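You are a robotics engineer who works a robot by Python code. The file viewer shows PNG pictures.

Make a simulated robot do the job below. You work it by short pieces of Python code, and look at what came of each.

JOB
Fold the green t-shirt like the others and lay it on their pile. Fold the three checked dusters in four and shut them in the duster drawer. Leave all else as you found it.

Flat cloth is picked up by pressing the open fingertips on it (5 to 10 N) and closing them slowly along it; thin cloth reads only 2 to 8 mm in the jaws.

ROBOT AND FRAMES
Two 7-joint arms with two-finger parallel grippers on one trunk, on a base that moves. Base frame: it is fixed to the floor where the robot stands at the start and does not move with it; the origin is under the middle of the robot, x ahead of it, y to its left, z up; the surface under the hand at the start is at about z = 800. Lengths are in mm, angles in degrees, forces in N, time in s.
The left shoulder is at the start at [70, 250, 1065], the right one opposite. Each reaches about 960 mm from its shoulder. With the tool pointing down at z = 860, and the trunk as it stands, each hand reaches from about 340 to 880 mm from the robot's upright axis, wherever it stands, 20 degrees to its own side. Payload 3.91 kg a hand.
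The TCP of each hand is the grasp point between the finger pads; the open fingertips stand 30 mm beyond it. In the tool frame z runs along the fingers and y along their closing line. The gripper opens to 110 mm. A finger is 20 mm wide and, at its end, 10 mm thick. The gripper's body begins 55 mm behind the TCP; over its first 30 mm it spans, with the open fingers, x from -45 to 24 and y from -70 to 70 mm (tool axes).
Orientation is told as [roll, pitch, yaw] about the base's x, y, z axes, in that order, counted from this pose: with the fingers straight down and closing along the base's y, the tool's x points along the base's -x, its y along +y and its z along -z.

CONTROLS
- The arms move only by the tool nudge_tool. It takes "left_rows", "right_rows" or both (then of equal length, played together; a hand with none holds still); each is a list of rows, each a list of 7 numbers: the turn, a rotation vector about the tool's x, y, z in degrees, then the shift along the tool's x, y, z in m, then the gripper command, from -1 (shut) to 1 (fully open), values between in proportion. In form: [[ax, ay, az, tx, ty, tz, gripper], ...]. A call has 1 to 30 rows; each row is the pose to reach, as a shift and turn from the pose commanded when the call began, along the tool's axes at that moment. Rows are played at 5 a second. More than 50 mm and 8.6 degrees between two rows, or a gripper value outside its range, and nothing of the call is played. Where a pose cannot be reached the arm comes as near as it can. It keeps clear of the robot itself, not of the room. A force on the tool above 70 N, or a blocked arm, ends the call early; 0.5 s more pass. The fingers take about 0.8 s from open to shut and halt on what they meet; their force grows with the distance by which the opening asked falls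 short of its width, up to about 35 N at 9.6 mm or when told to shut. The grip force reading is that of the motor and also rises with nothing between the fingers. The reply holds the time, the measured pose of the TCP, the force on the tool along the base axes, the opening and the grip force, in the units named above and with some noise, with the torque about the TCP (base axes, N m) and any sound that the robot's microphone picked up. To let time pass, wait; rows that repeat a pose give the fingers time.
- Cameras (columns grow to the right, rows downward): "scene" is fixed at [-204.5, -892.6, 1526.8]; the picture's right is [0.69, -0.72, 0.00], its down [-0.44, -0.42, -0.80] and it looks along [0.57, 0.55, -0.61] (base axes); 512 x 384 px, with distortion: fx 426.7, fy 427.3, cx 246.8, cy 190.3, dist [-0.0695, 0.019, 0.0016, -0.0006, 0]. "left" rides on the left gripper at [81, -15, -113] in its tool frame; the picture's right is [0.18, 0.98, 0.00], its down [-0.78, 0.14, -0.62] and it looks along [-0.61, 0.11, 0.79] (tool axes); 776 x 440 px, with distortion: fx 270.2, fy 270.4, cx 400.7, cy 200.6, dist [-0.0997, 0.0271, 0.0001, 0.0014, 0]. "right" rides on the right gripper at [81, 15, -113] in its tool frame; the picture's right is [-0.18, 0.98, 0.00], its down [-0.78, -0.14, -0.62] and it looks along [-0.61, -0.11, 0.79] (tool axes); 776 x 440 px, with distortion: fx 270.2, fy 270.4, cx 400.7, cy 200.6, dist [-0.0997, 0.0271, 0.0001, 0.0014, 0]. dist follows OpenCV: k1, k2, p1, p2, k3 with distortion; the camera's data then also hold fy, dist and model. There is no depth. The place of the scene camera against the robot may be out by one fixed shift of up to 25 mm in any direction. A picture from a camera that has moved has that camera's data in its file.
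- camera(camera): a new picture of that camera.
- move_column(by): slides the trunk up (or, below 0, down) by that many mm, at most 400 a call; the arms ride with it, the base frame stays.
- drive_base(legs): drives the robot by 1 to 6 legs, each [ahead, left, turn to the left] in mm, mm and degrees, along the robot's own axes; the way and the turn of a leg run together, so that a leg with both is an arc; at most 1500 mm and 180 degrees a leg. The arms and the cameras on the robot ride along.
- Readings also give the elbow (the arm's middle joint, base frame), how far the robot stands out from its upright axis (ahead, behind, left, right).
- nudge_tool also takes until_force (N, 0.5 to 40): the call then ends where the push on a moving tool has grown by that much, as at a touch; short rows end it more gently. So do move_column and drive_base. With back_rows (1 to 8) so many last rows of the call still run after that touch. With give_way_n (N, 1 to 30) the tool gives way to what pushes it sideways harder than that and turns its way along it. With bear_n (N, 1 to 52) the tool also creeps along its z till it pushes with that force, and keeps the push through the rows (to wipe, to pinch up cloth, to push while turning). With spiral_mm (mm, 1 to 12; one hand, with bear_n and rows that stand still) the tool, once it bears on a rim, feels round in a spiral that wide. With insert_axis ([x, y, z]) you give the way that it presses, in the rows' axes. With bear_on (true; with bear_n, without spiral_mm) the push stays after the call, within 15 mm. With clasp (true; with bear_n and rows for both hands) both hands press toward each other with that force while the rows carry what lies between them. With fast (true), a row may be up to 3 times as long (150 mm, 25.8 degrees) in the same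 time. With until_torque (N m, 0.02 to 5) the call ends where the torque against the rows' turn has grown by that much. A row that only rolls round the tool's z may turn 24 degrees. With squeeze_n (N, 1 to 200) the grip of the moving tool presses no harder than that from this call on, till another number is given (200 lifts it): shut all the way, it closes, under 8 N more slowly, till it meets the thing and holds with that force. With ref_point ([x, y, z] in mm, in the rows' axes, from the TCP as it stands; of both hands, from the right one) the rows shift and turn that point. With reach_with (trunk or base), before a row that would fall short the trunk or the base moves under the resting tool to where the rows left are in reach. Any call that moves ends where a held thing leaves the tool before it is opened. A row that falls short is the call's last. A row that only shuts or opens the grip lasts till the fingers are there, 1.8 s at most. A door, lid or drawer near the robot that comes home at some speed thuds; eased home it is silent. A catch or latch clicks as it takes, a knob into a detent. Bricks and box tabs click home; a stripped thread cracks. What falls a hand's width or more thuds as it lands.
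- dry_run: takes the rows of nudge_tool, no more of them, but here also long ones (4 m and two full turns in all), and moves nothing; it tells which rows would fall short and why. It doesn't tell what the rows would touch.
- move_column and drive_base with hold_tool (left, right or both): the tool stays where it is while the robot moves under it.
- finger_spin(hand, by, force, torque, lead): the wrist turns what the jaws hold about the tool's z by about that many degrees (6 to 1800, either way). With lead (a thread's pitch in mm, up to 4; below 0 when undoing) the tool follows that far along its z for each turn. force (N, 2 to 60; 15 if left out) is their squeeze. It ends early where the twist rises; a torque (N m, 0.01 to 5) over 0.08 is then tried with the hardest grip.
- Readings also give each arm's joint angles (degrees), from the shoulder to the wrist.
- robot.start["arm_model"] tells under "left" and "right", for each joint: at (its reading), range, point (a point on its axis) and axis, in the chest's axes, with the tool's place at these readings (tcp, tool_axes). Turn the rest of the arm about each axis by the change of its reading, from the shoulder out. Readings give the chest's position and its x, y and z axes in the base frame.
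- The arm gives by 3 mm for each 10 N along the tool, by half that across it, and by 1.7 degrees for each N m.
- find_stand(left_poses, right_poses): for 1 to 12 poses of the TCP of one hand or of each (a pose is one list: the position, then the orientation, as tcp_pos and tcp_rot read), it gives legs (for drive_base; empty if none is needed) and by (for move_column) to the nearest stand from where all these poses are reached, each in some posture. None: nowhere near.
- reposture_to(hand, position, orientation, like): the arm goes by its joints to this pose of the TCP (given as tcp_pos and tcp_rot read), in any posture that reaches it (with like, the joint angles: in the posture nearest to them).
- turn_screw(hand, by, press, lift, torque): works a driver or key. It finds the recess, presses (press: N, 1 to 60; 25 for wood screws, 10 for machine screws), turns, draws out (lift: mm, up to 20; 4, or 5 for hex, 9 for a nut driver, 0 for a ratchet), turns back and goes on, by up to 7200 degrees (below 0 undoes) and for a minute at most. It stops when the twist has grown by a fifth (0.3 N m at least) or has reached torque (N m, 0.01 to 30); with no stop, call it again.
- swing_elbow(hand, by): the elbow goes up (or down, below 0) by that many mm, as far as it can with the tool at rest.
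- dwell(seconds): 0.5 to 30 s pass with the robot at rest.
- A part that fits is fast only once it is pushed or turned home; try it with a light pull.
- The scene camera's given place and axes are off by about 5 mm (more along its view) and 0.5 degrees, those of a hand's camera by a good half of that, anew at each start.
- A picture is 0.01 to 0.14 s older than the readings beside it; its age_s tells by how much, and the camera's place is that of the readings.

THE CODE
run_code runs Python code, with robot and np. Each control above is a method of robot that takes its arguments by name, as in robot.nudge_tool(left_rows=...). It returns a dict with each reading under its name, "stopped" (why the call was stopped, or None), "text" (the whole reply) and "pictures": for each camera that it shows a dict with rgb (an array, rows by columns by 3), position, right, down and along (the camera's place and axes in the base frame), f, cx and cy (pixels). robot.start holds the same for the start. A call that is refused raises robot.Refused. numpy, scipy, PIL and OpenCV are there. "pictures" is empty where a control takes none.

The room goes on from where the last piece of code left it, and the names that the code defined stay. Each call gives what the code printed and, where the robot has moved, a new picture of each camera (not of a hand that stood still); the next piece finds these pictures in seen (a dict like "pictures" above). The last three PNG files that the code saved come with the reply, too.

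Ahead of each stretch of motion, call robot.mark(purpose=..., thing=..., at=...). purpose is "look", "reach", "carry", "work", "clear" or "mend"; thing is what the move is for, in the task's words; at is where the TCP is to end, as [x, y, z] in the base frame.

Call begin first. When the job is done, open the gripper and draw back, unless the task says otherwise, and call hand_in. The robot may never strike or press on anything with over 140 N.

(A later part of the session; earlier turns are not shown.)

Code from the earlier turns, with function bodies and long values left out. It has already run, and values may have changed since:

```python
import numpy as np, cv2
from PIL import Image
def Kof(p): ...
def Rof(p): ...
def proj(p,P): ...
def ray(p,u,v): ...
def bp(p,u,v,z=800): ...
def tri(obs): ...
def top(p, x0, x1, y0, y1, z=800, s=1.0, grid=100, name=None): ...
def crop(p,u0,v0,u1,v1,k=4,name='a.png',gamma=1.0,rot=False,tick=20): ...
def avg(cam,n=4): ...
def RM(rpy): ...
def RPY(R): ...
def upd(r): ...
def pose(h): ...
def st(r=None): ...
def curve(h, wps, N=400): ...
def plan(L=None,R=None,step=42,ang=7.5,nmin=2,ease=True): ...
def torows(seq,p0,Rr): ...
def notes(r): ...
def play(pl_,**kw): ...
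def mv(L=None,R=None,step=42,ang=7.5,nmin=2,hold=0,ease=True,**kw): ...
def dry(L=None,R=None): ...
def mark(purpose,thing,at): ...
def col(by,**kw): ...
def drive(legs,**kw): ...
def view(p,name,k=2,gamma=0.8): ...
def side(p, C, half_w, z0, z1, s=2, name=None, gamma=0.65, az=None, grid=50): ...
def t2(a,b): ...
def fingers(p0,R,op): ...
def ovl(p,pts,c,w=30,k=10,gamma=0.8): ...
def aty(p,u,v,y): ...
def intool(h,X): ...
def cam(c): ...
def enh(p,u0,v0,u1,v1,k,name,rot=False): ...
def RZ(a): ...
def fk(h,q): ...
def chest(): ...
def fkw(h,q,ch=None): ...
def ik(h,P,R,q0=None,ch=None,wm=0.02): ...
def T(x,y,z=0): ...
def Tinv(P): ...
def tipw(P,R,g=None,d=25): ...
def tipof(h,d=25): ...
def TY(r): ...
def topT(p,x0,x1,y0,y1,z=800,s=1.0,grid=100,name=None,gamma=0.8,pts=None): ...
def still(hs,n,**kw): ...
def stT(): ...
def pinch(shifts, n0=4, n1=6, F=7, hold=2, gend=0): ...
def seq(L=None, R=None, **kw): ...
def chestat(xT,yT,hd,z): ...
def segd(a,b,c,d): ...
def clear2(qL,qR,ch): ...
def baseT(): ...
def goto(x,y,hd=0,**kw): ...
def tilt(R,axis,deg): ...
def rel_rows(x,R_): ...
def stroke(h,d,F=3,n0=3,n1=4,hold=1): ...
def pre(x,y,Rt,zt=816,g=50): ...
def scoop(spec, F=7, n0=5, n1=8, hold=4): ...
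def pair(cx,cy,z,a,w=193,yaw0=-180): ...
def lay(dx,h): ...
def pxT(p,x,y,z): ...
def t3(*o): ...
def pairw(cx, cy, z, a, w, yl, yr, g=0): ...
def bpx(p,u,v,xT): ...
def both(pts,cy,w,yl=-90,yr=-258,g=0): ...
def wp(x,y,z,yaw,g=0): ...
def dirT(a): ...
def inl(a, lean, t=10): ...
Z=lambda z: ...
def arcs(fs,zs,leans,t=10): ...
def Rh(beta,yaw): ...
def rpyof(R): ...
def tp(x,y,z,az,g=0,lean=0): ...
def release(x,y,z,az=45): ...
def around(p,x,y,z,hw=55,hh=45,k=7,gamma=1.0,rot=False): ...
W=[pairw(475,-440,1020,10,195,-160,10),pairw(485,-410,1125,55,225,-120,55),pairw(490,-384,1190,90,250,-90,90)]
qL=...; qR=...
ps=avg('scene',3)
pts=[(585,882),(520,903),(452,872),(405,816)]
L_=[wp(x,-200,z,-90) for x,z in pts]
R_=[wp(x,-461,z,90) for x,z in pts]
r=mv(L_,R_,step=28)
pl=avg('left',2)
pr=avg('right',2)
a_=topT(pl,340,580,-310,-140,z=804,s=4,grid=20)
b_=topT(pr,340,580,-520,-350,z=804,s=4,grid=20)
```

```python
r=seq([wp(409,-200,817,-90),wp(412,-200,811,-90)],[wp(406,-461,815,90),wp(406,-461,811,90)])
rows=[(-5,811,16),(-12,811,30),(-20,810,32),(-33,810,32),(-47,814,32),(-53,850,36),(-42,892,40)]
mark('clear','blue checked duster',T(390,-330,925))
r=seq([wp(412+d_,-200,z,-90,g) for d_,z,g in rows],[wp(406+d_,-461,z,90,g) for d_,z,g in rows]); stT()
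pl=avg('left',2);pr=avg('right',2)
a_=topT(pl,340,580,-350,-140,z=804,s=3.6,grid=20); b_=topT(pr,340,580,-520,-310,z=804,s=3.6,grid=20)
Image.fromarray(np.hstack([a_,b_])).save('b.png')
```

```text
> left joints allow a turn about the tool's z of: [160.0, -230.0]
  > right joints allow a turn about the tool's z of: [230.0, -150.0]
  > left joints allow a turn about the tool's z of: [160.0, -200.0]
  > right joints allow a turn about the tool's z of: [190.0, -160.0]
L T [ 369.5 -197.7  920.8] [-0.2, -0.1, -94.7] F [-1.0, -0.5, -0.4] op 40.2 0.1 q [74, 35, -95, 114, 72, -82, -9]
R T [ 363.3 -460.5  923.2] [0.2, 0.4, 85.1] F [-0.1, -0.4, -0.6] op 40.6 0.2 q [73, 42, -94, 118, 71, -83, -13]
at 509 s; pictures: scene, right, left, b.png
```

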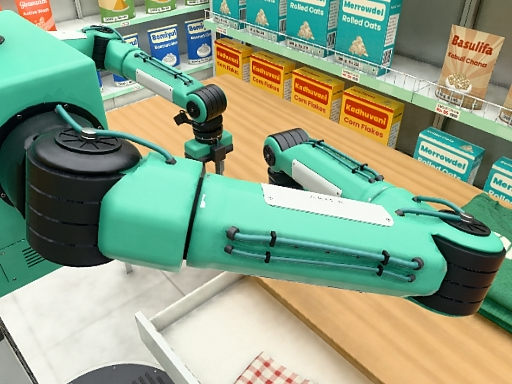

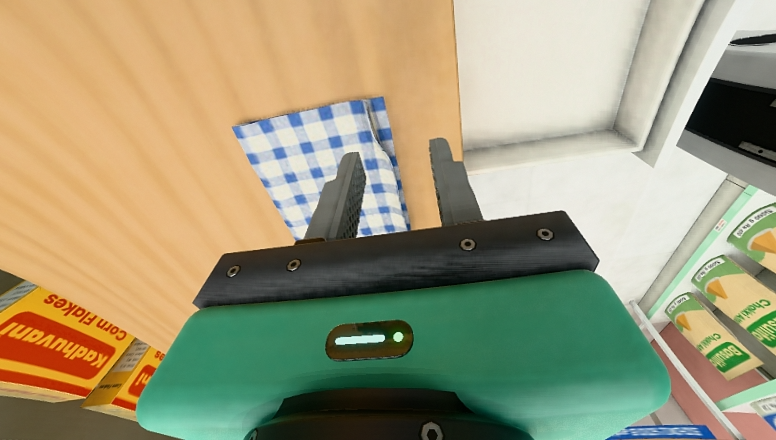

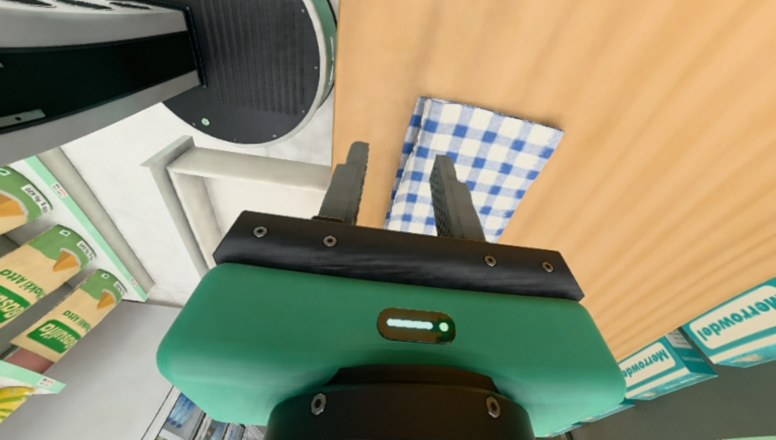

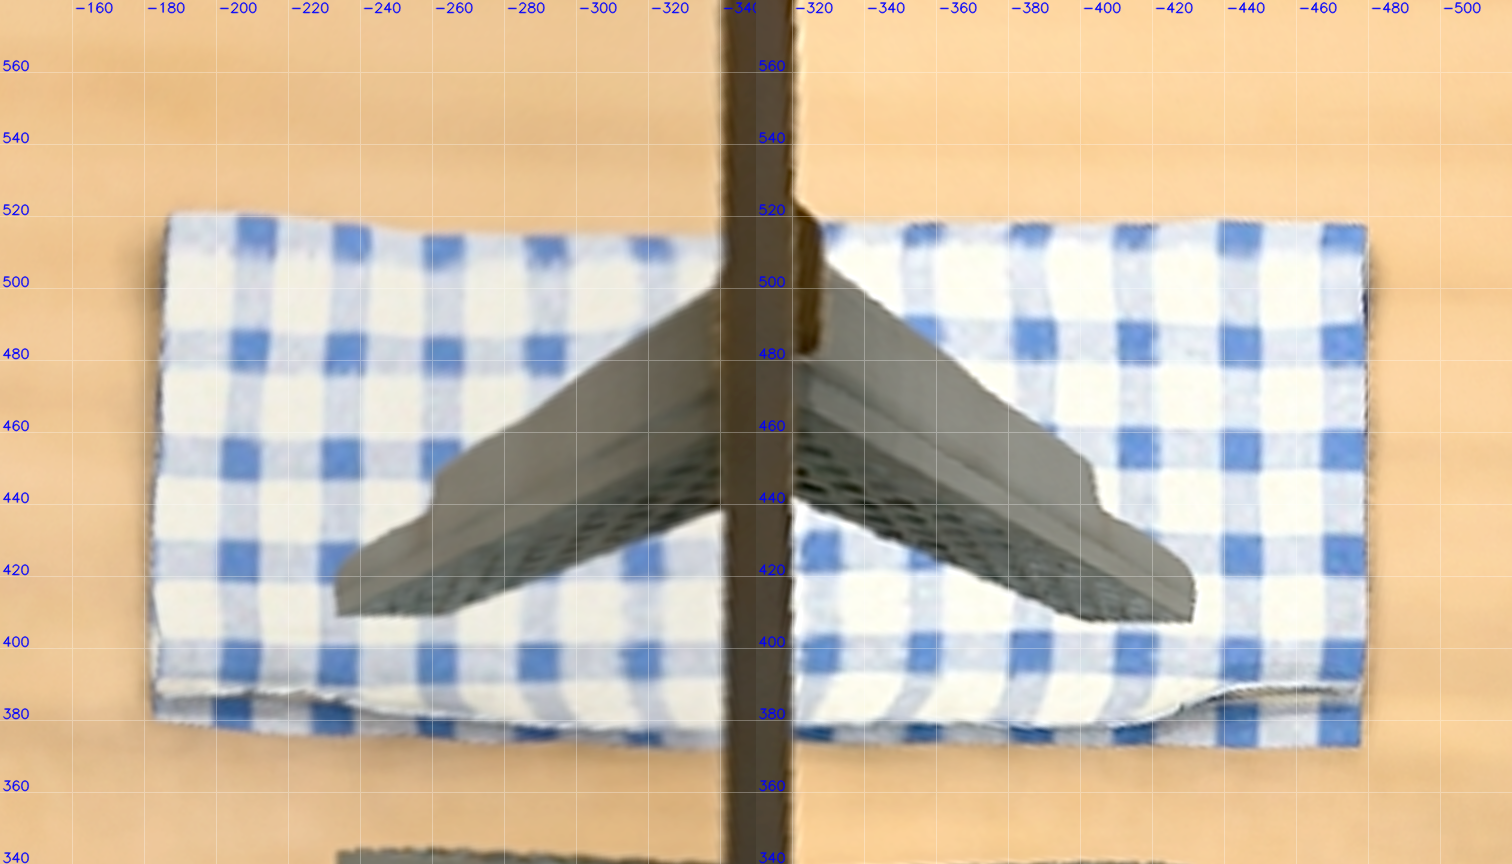

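```python
a=-2.0; u=dirT(a); n=dirT(a+90)
A=T(380,-182.5,0); B=T(520,-186.5,0)
gL=A+u*26-n*13; gR=B-u*16-n*13
print(Tinv(gL),Tinv(gR),np.linalg.norm(gL-gR))
RL=inl(a,3.5,2)[0]; RR=inl(a,2.3,19)[1]
Lw=[tipw(gL+Z(890)-u*25,tilt(TY([0,0,-38]),n,-2),42,30),tipw(gL+Z(850)-u*5,RL,40,30),tipw(gL+Z(815),RL,40,30)]
Rw=[tipw(T(505,-320,905),tilt(TY([0,0,140]),n,12),42,30),tipw(gR+Z(855)+u*8,RR,40,30),tipw(gR+Z(815),RR,40,30)]
dry(Lw+[tipw(gL-n*15+Z(804),inl(a,17,2)[0],0,30)],Rw+[tipw(gR-n*12+Z(804),inl(a,12,19)[1],0,30)])
wl=Lw[-1]; wr=Rw[-1]; q1=ik('left',wl[0],wl[1]); q2=ik('right',wr[0],wr[1],q0=[70,0,-90,50,80,-80,-130]); print(q1,q2,clear2(q1[0],q2[0],None))
```

```text
[ 405.53 -196.4     0.  ] [ 503.56 -198.93    0.  ] 98.05833795941776
every row is in reach
(array([ 59.,  35., -86., 104.,  62., -79.,  68.]), 0.0, 0.0, array([ 271.,  134., 1090.])) (array([  69.,  -13.,  -91.,   32.,   88.,  -89., -132.]), 0.0, 0.0, array([ 283., -468., 1125.])) 137
at 509 s; pictures: scene
```

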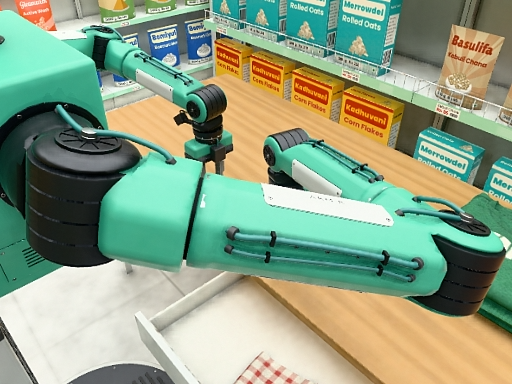

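```python
mark('reach','blue checked duster',(gL+gR)/2+Z(843))
r=mv(Lw,Rw); stT()
pl=avg('left',2);pr=avg('right',2)
a_=crop(pl,280,60,520,230,k=3,name=None,rot=True); b_=crop(pr,280,60,520,230,k=3,name=None)
Image.fromarray(np.hstack([a_,b_])).save('a.png')
print(Tinv(tipof('left',30)).round(1),Tinv(tipof('right',30)).round(1))
```

```text
> left joints allow a turn about the tool's z of: [250.0, -160.0]
  > right joints allow a turn about the tool's z of: [300.0, -40.0]
L T [ 405.6 -196.1  845.4] [-3.5, -2.2, -7.0] F [-0.5, 0.2, 0.2] op 40.5 0.1 q [60, 34, -87, 105, 62, -79, 69]
R T [ 513.7 -198.   843.3] [2.5, -18.8, 172.6] F [-0.7, 0.8, 0.4] op 39.8 0.1 q [69, -12, -91, 36, 89, -89, -130]
[ 406.7 -198.   815.5] [ 504.  -198.9  814.9]
at 513 s; pictures: scene, right, left, a.png
```

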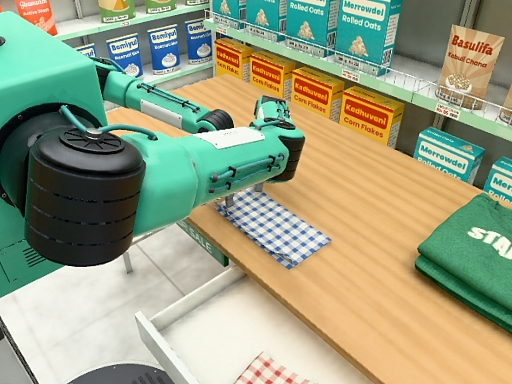

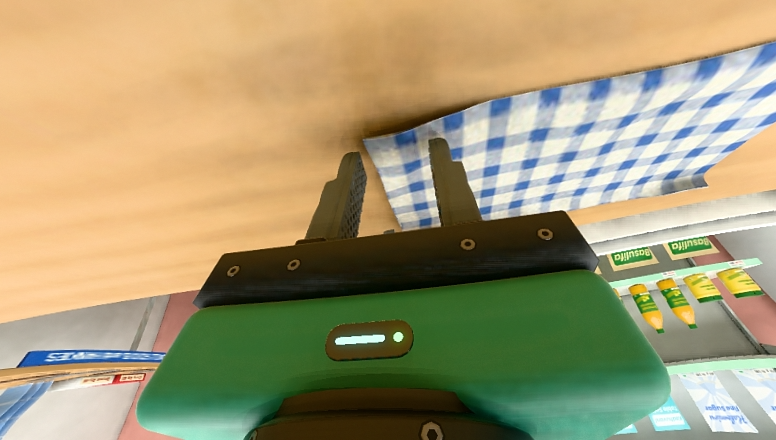

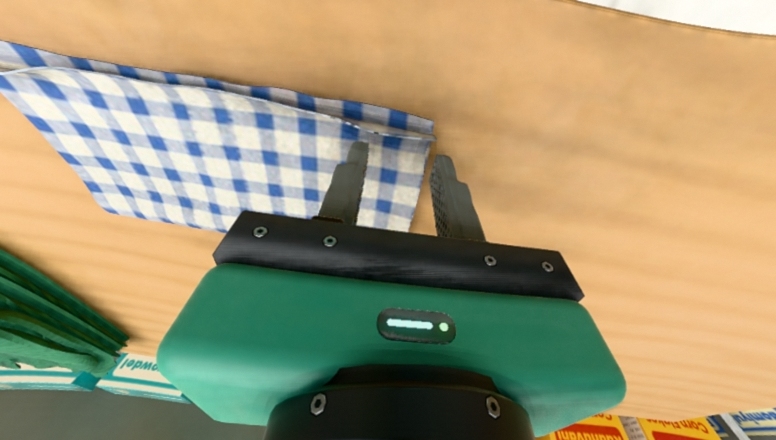

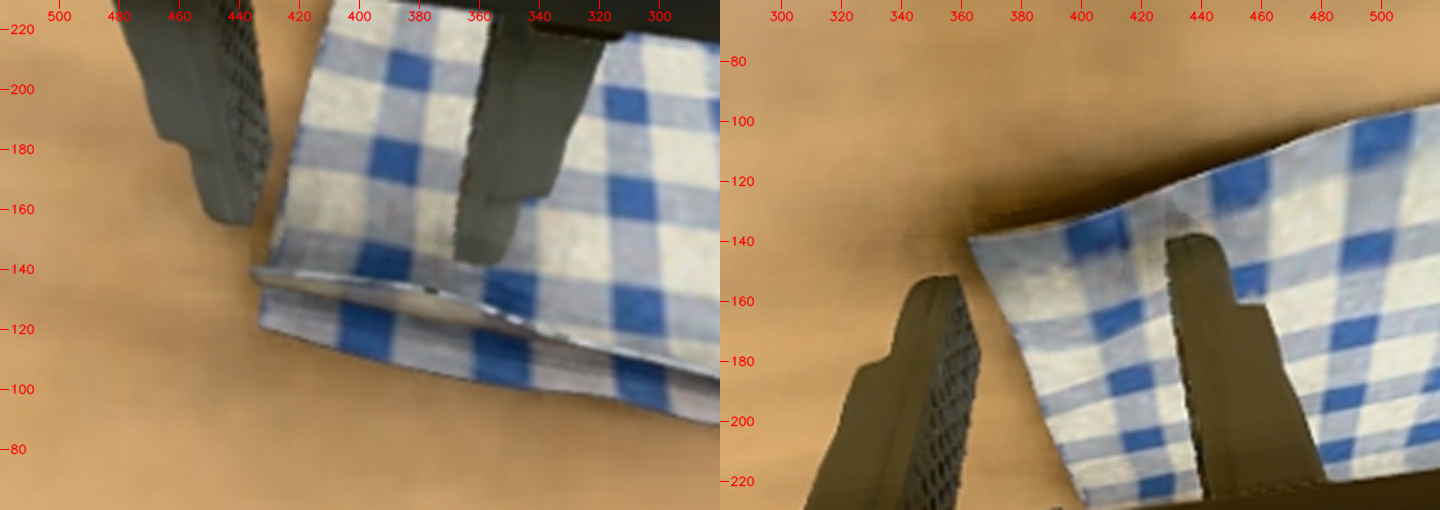

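```python
r=mv([tipw(T(408,-195,809),RL,40,30)],[tipw(T(504,-198,811),RR,40,30)],step=20)
r=scoop({'left':(-u,3.0,-n*15),'right':(-u,2.0,-n*13)},F=8,n0=4,n1=8,hold=4); stT()
mark('work','blue checked duster',(gL+gR)/2-n*250+Z(843))
tL=tipof('left',30); tR=tipof('right',30); print(Tinv(tL).round(1),Tinv(tR).round(1))
r=mv([tipw(tL-n*13+Z(48),inl(a,6,8)[0],0,30)],[tipw(tR-n*13+Z(46),inl(a,6,14)[1],0,30)],step=25); stT()
pl=cam('left');pr=cam('right'); ps=avg('scene',2)
a_=crop(pl,280,40,520,230,k=3,name=None,rot=True); b_=crop(pr,280,40,520,230,k=3,name=None)
Image.fromarray(np.hstack([a_,b_])).save('a.png')
topT(ps,340,580,-520,-190,z=804,s=3,grid=20,name='b.png')
```

```text
> left joints allow a turn about the tool's z of: [250.0, -160.0]
  > right joints allow a turn about the tool's z of: [300.0, -40.0]
  > left joints allow a turn about the tool's z of: [240.0, -160.0]
  > right joints allow a turn about the tool's z of: [300.0, -40.0]
L T [ 405.5 -200.9  832.4] [-16.4, -1.9, -6.4] F [-0.2, 5.0, 5.5] op 6.8 5.2 q [55, 38, -83, 104, 66, -67, 63]
R T [ 511.1 -200.4  833.5] [11.5, -18.7, 169.5] F [-1.7, 7.3, 6.8] op 6.7 4.1 q [69, -18, -94, 26, 86, -94, -131]
[ 406.2 -209.4  803.6] [ 501.1 -205.5  805.7]
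  > left joints allow a turn about the tool's z of: [270.0, -150.0]
  > right joints allow a turn about the tool's z of: [290.0, -50.0]
  off right 6.2
L T [ 403.  -219.6  880.3] [-6.6, -8.2, -5.7] F [0.9, -0.5, 0.2] op 6.8 4.1 q [60, 34, -84, 110, 56, -79, 75]
R T [ 507.3 -220.8  877.2] [6.8, -13.8, 171.2] F [-1.3, -0.2, 0.6] op 4.4 35.0 q [72, -5, -91, 51, 84, -92, -120]
at 519 s; pictures: scene, right, left, a.png, b.png
```

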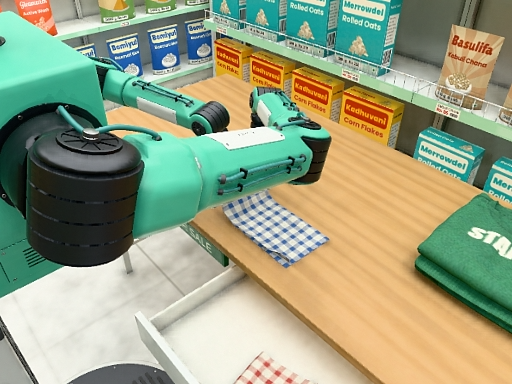

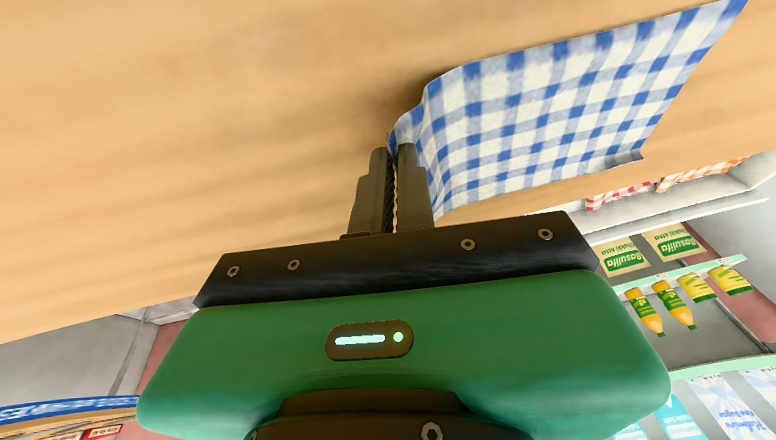

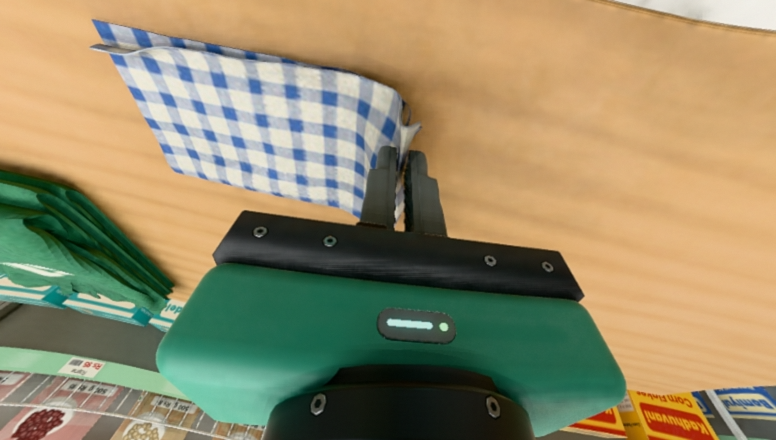

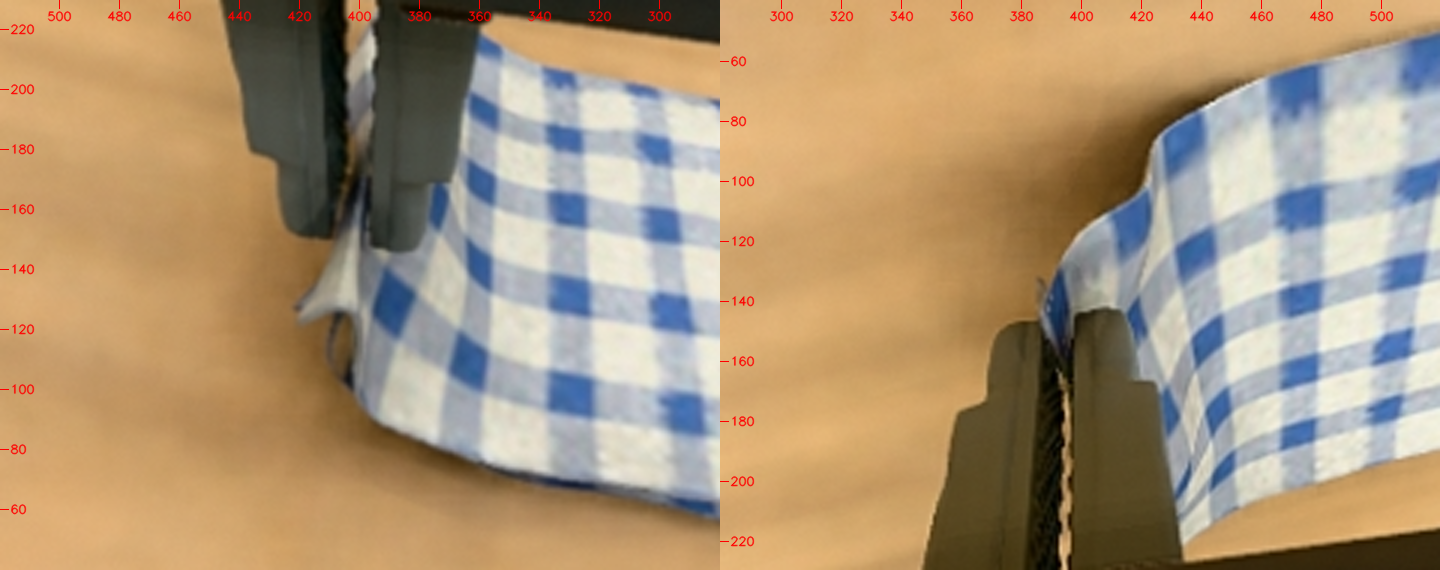

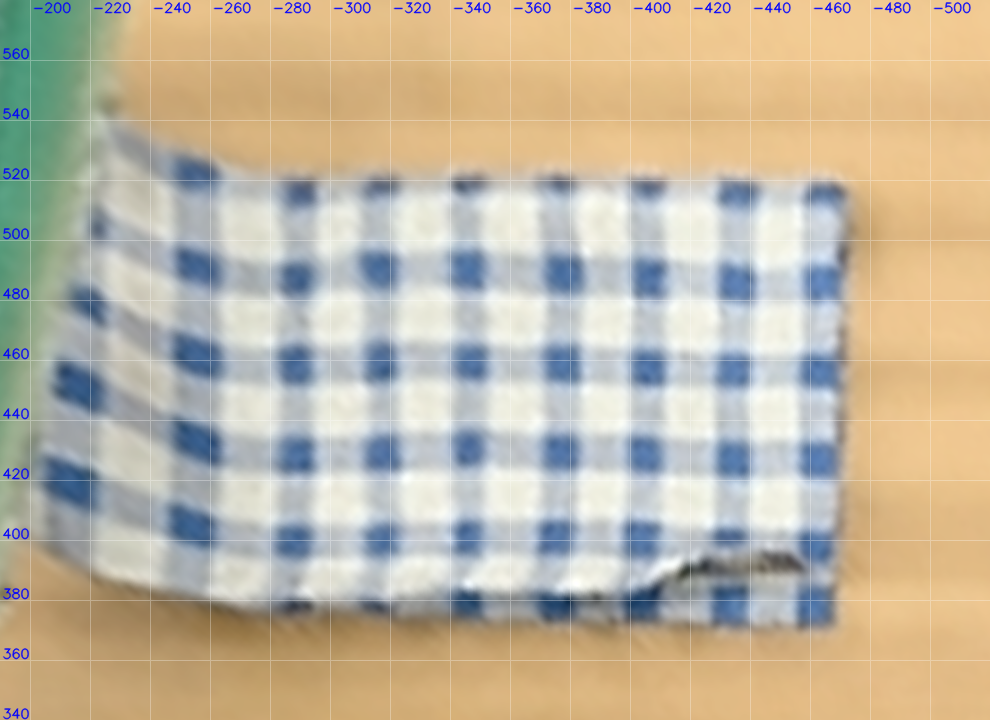

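```python
tL=tipof('left',30); tR=tipof('right',30)
eL=T(399,-446,0); eR=T(499,-449,0); sL=tL*[1,1,0]; sR=tR*[1,1,0]
L_,R_=arcs([0.2,0.45,0.75,1.0],[890,905,878,822],[2,-4,-10,-15],11)
r=mv(L_,R_,step=26,squeeze_n=25); stT()
print(Tinv(tipof('left',30)).round(1),Tinv(tipof('right',30)).round(1))
pl=avg('left',2);pr=avg('right',2)
a_=crop(pl,290,70,590,240,k=3,name=None,rot=True); b_=crop(pr,220,70,520,240,k=3,name=None)
Image.fromarray(np.hstack([a_,b_])).save('a.png')
a_=topT(pl,340,490,-510,-300,z=806,s=3.6,grid=20); b_=topT(pr,410,560,-510,-300,z=806,s=3.6,grid=20)
Image.fromarray(np.hstack([a_,b_])).save('b.png')
```

```text
> left joints allow a turn about the tool's z of: [260.0, -110.0]
  > right joints allow a turn about the tool's z of: [310.0, -30.0]
L T [ 396.7 -454.3  850.4] [15.4, -11.0, -9.4] F [8.3, -1.1, -0.6] op 4.9 21.7 q [64, -9, -95, 75, 52, -97, 84]
R T [ 502.6 -457.9  850.1] [-15.5, -11.4, 176.5] F [-9.5, 0.6, 0.6] op 4.5 21.9 q [64, 33, -83, 79, 89, -76, -138]
[ 402.8 -446.8  822. ] [ 496.7 -450.   821.8]
at 522 s; pictures: scene, right, left, a.png, b.png
```

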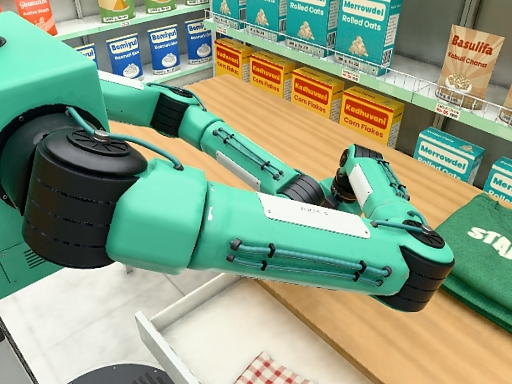

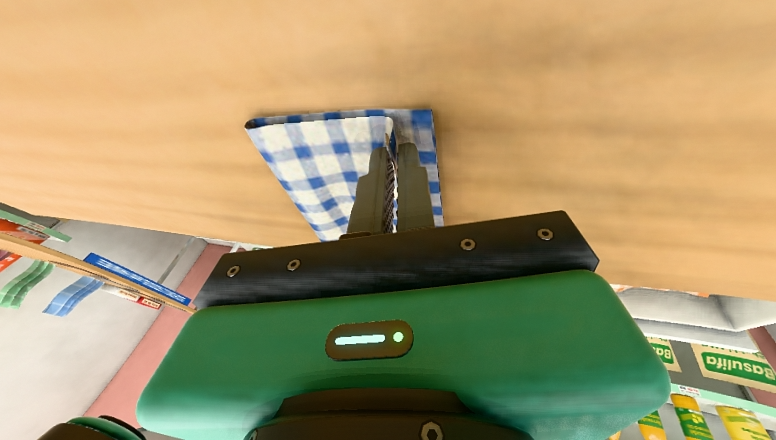

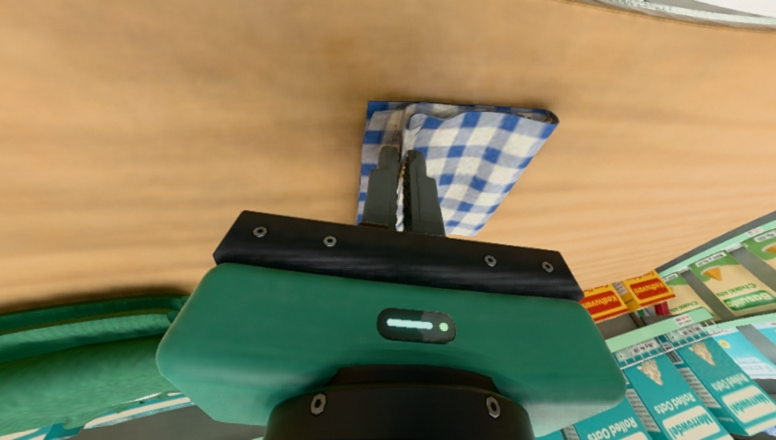

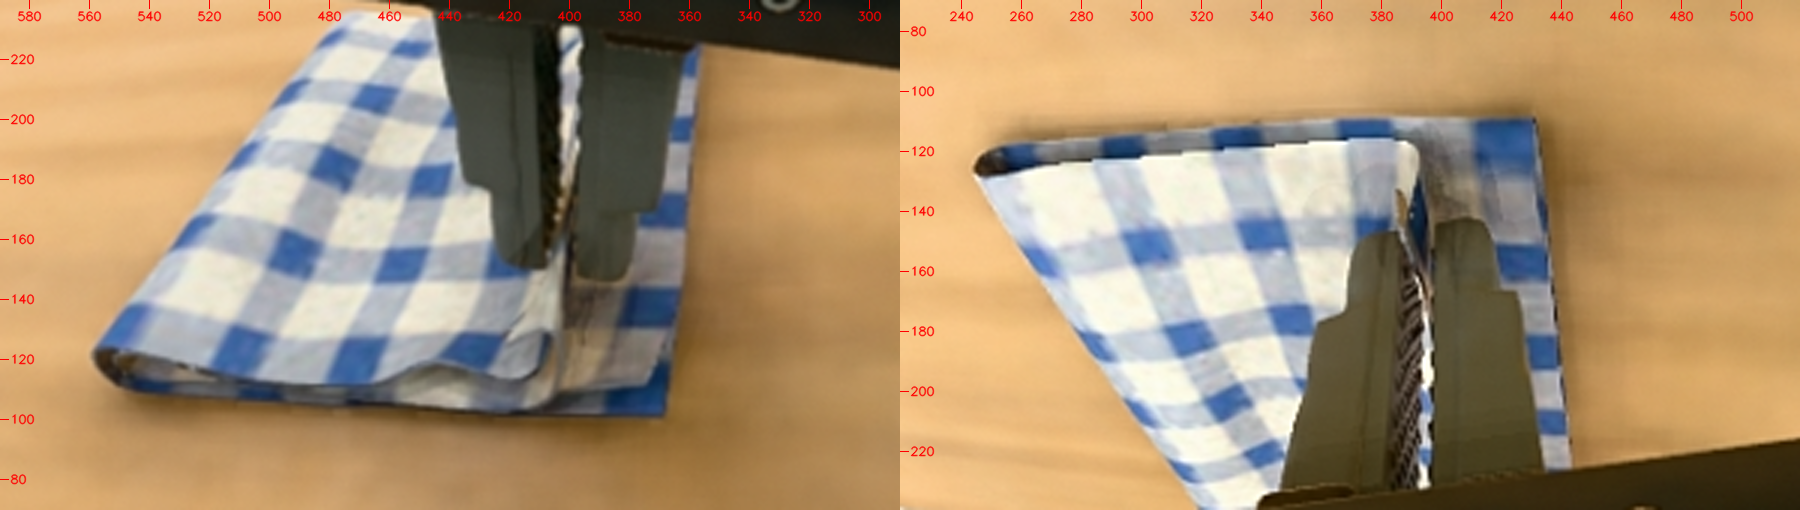

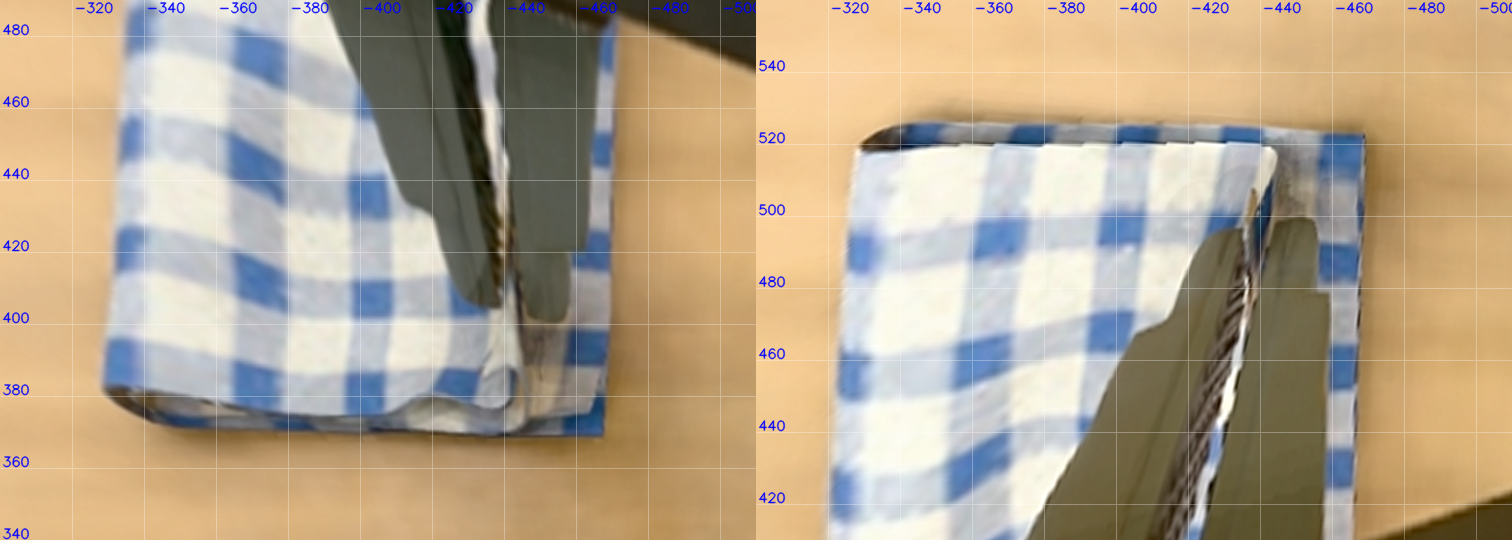

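```python
mark('clear','blue checked duster',T(450,-480,930))
tL=T(402,-446,0); tR=T(496,-449,0)
rows=[(6,821,-13,0),(10,817,-11,0),(5,815,-8,14),(-3,815,-4,28),(-12,815,0,30),(-24,815,0,30),(-37,817,0,30),(-44,835,0,32),(-44,870,0,36),(-36,900,0,40)]
L_=[tipw(tL+n*d_+Z(z)-u*max(0,z-822)*0.2,inl(a,l,11)[0],g,30) for d_,z,l,g in rows]
R_=[tipw(tR+n*d_+Z(z)+u*max(0,z-822)*0.2,inl(a,l,11)[1],g,30) for d_,z,l,g in rows]
r=seq(L_,R_,squeeze_n=200); stT()
pl=avg('left',2);pr=avg('right',2)
a_=topT(pl,330,570,-530,-290,z=808,s=3.2,grid=20); b_=topT(pr,330,570,-530,-290,z=808,s=3.2,grid=20)
Image.fromarray(np.hstack([a_,b_])).save('a.png')
```

```text
> left joints allow a turn about the tool's z of: [270.0, -100.0]
  > right joints allow a turn about the tool's z of: [300.0, -40.0]
  off left 4.5
L T [ 376.2 -483.6  927.4] [0.4, -10.3, -7.1] F [0.3, -0.4, -0.5] op 40.4 0.0 q [66, -5, -87, 87, 55, -94, 88]
R T [ 516.7 -483.9  927.9] [-0.1, -10.1, 173.1] F [0.2, -0.4, 0.6] op 40.4 0.0 q [74, 33, -86, 83, 85, -89, -128]
at 525 s; pictures: scene, right, left, a.png
```

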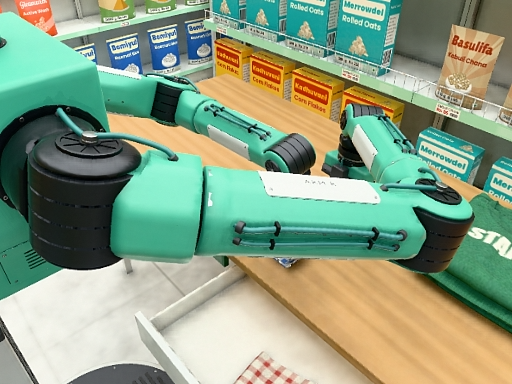

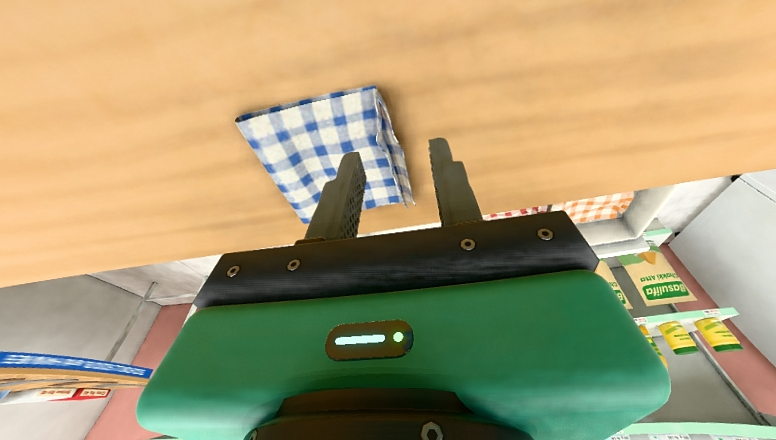

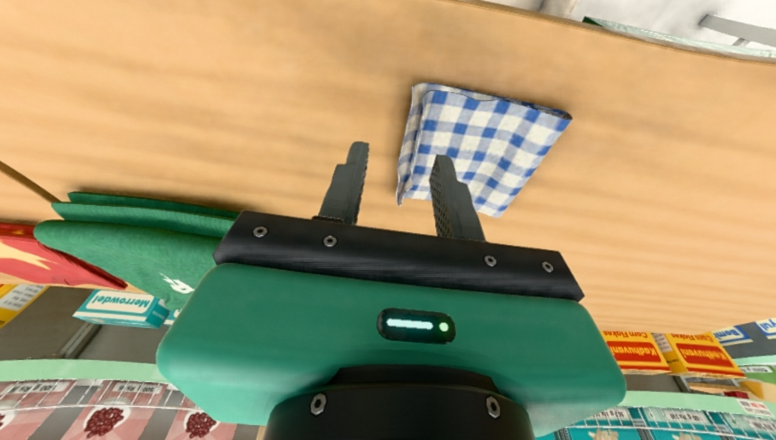

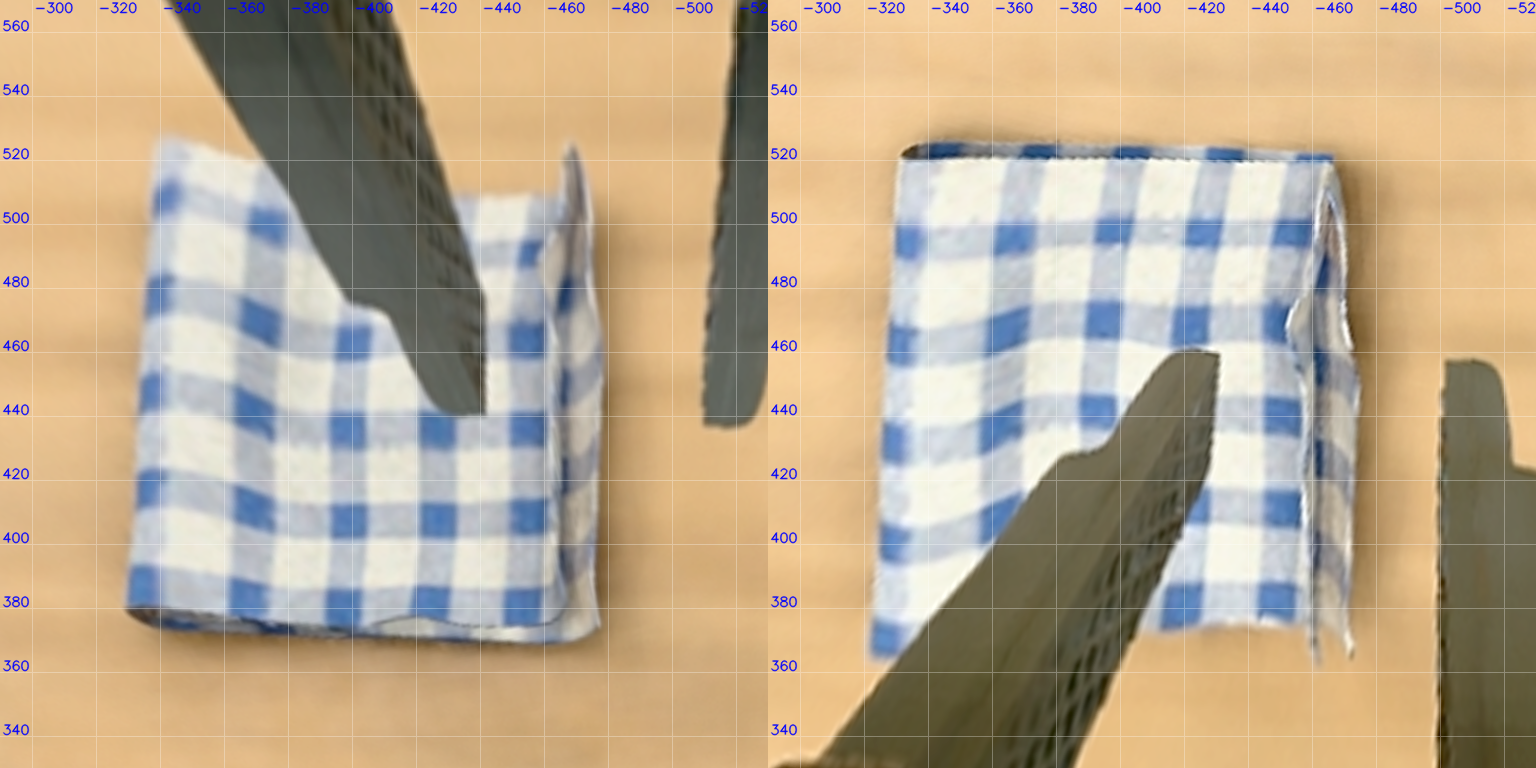

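```python
d=43; dv=dirT(d); wv=dirT(d-90)
Cc=T(372,-470,0)
s0=min(np.dot(T(369,-468,0),dv),np.dot(T(371,-476,0),dv))
gap=56; gC=Cc+dv*(s0-7+gap/2-np.dot(Cc,dv)); print(Tinv(gC))
mark('reach','blue checked duster',gC+Z(835))
Rd=tilt(TY([0,0,d+90]),wv,np.degrees(np.arcsin(5/(gap+10))))
Lw=[(T(375,-350,985),TY([0,0,0]),40),(T(375,-190,1000),TY([0,0,-10]),40),(T(375,-60,1000),TY([0,0,-15]),40)]
Rw=[(T(500,-480,945),tilt(TY([0,0,170]),n,6),48),tipw(gC+Z(885)+u*30,TY([0,0,146]),56,30),tipw(gC+Z(830),Rd,gap,30)]
dry(Lw,Rw)
r=mv(Lw,Rw); stT()
pr=avg('right',2); crop(pr,220,20,520,240,k=5,name='a.png')
topT(pr,330,460,-510,-380,z=804,s=7,grid=10,name='b.png')
```

```text
[ 383.83 -458.97    0.  ]
every row is in reach
  > left joints allow a turn about the tool's z of: [220.0, -120.0]
  > right joints allow a turn about the tool's z of: [270.0, -120.0]
  off left 4.7
L T [374.7 -56.1 997.3] [-0.2, 0.0, -19.7] F [0.1, 0.0, 0.3] op 40.4 0.1 q [65, 55, -71, 121, 76, -95, 48]
R T [ 382.1 -460.8  861.3] [-4.2, 0.2, 128.0] F [-0.4, -0.9, 0.2] op 55.1 0.0 q [63, 42, -90, 112, 62, -78, -61]
at 529 s; pictures: scene, right, left, a.png, b.png
```

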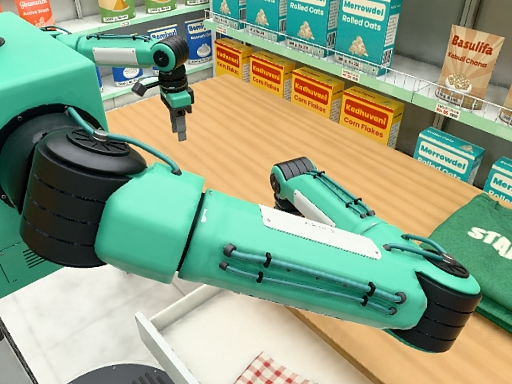

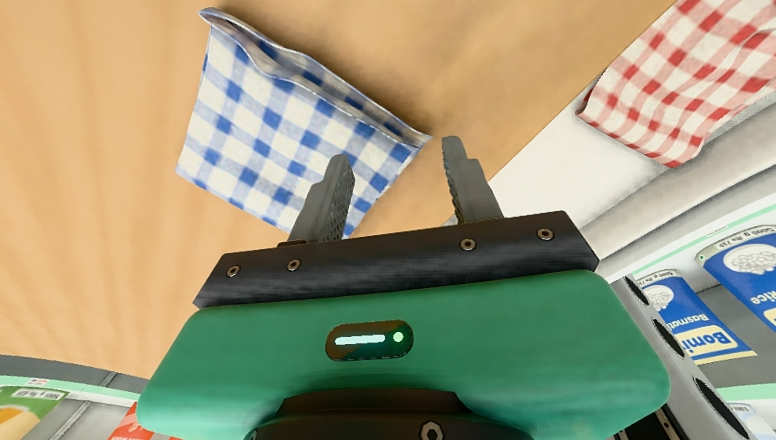

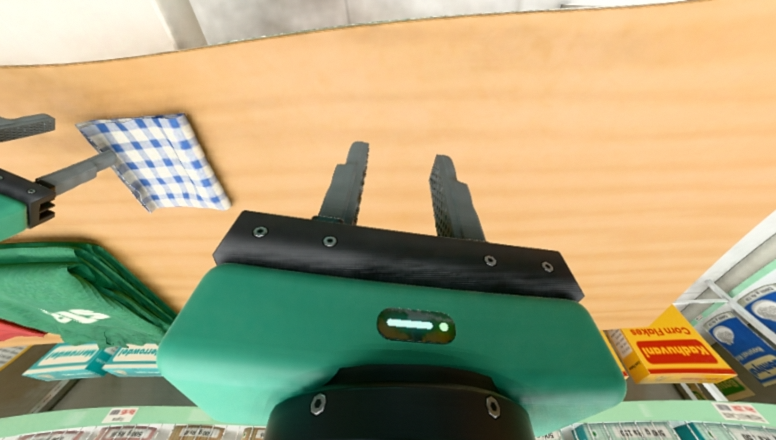

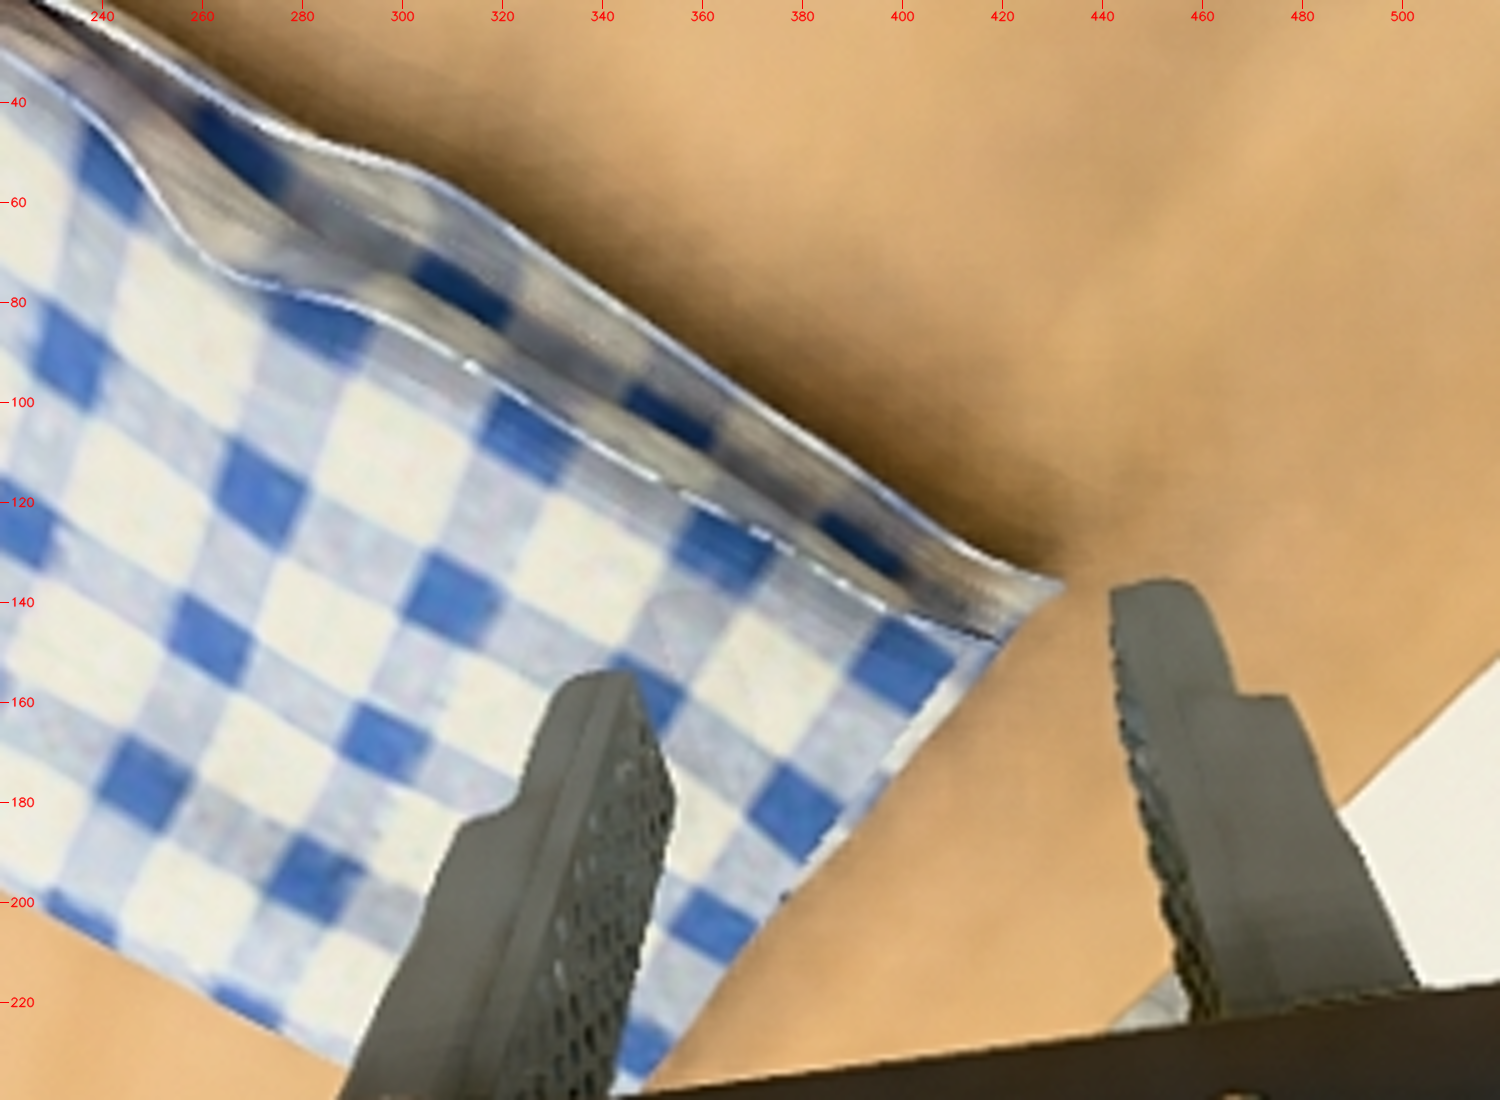

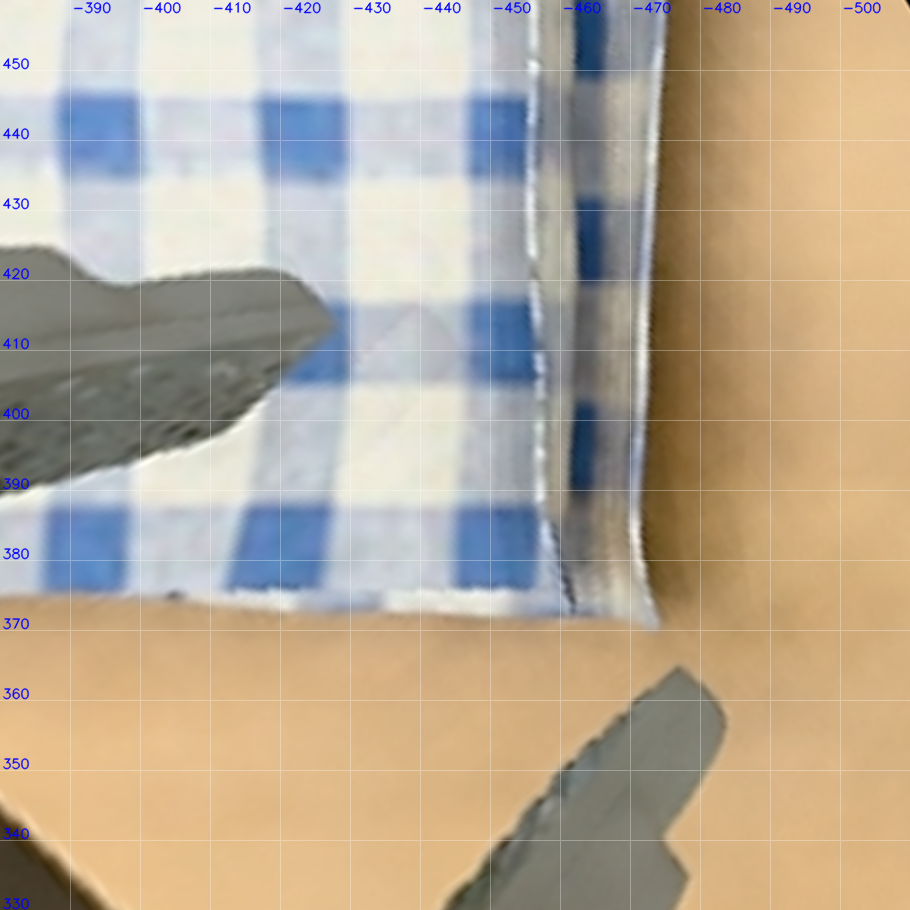

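```python
r=mv(None,[tipw(gC+dv*2+Z(812),Rd,gap,30)],step=20)
r=scoop({'right':(wv,5.0,dv*19)},F=8,n0=4,n1=9,hold=5); stT()
t_=tipof('right',30); print(Tinv(t_).round(1))
mark('carry','blue checked duster',T(145,-490,740))
r=mv(None,[tipw(t_+Z(60)+dv*8,tilt(TY([0,0,d+90]),wv,10),0,30)],step=28); stT()
pr=cam('right'); pl=cam('left')
crop(pr,220,0,520,240,k=4,name='a.png'); Image.fromarray(around(pl,420,-430,830,hw=80,hh=65,k=6,rot=True)).save('b.png')
```

```text
> right joints allow a turn about the tool's z of: [300.0, -120.0]
  > right joints allow a turn about the tool's z of: [300.0, -150.0]
L T [374.7 -55.9 997.1] [-0.2, 0.0, -19.7] F [0.3, -0.1, -0.2] op 40.4 0.1 q [64, 55, -71, 121, 76, -95, 48]
R T [ 394.5 -450.6  833.1] [-16.6, 0.0, 128.4] F [-1.1, -2.7, 7.5] op 3.7 28.9 q [57, 45, -89, 112, 51, -64, -61]
[ 400.7 -444.7  804.4]
  > right joints allow a turn about the tool's z of: [280.0, -120.0]
L T [374.9 -55.8 997. ] [-0.2, 0.0, -19.7] F [0.1, -0.6, 0.1] op 40.4 0.1 q [64, 55, -71, 121, 76, -95, 48]
R T [ 402.2 -442.8  891.1] [-10.2, 0.1, 128.3] F [-0.3, -0.3, 0.2] op 4.0 28.2 q [64, 42, -87, 113, 61, -75, -61]
at 535 s; pictures: scene, right, a.png, b.png
```

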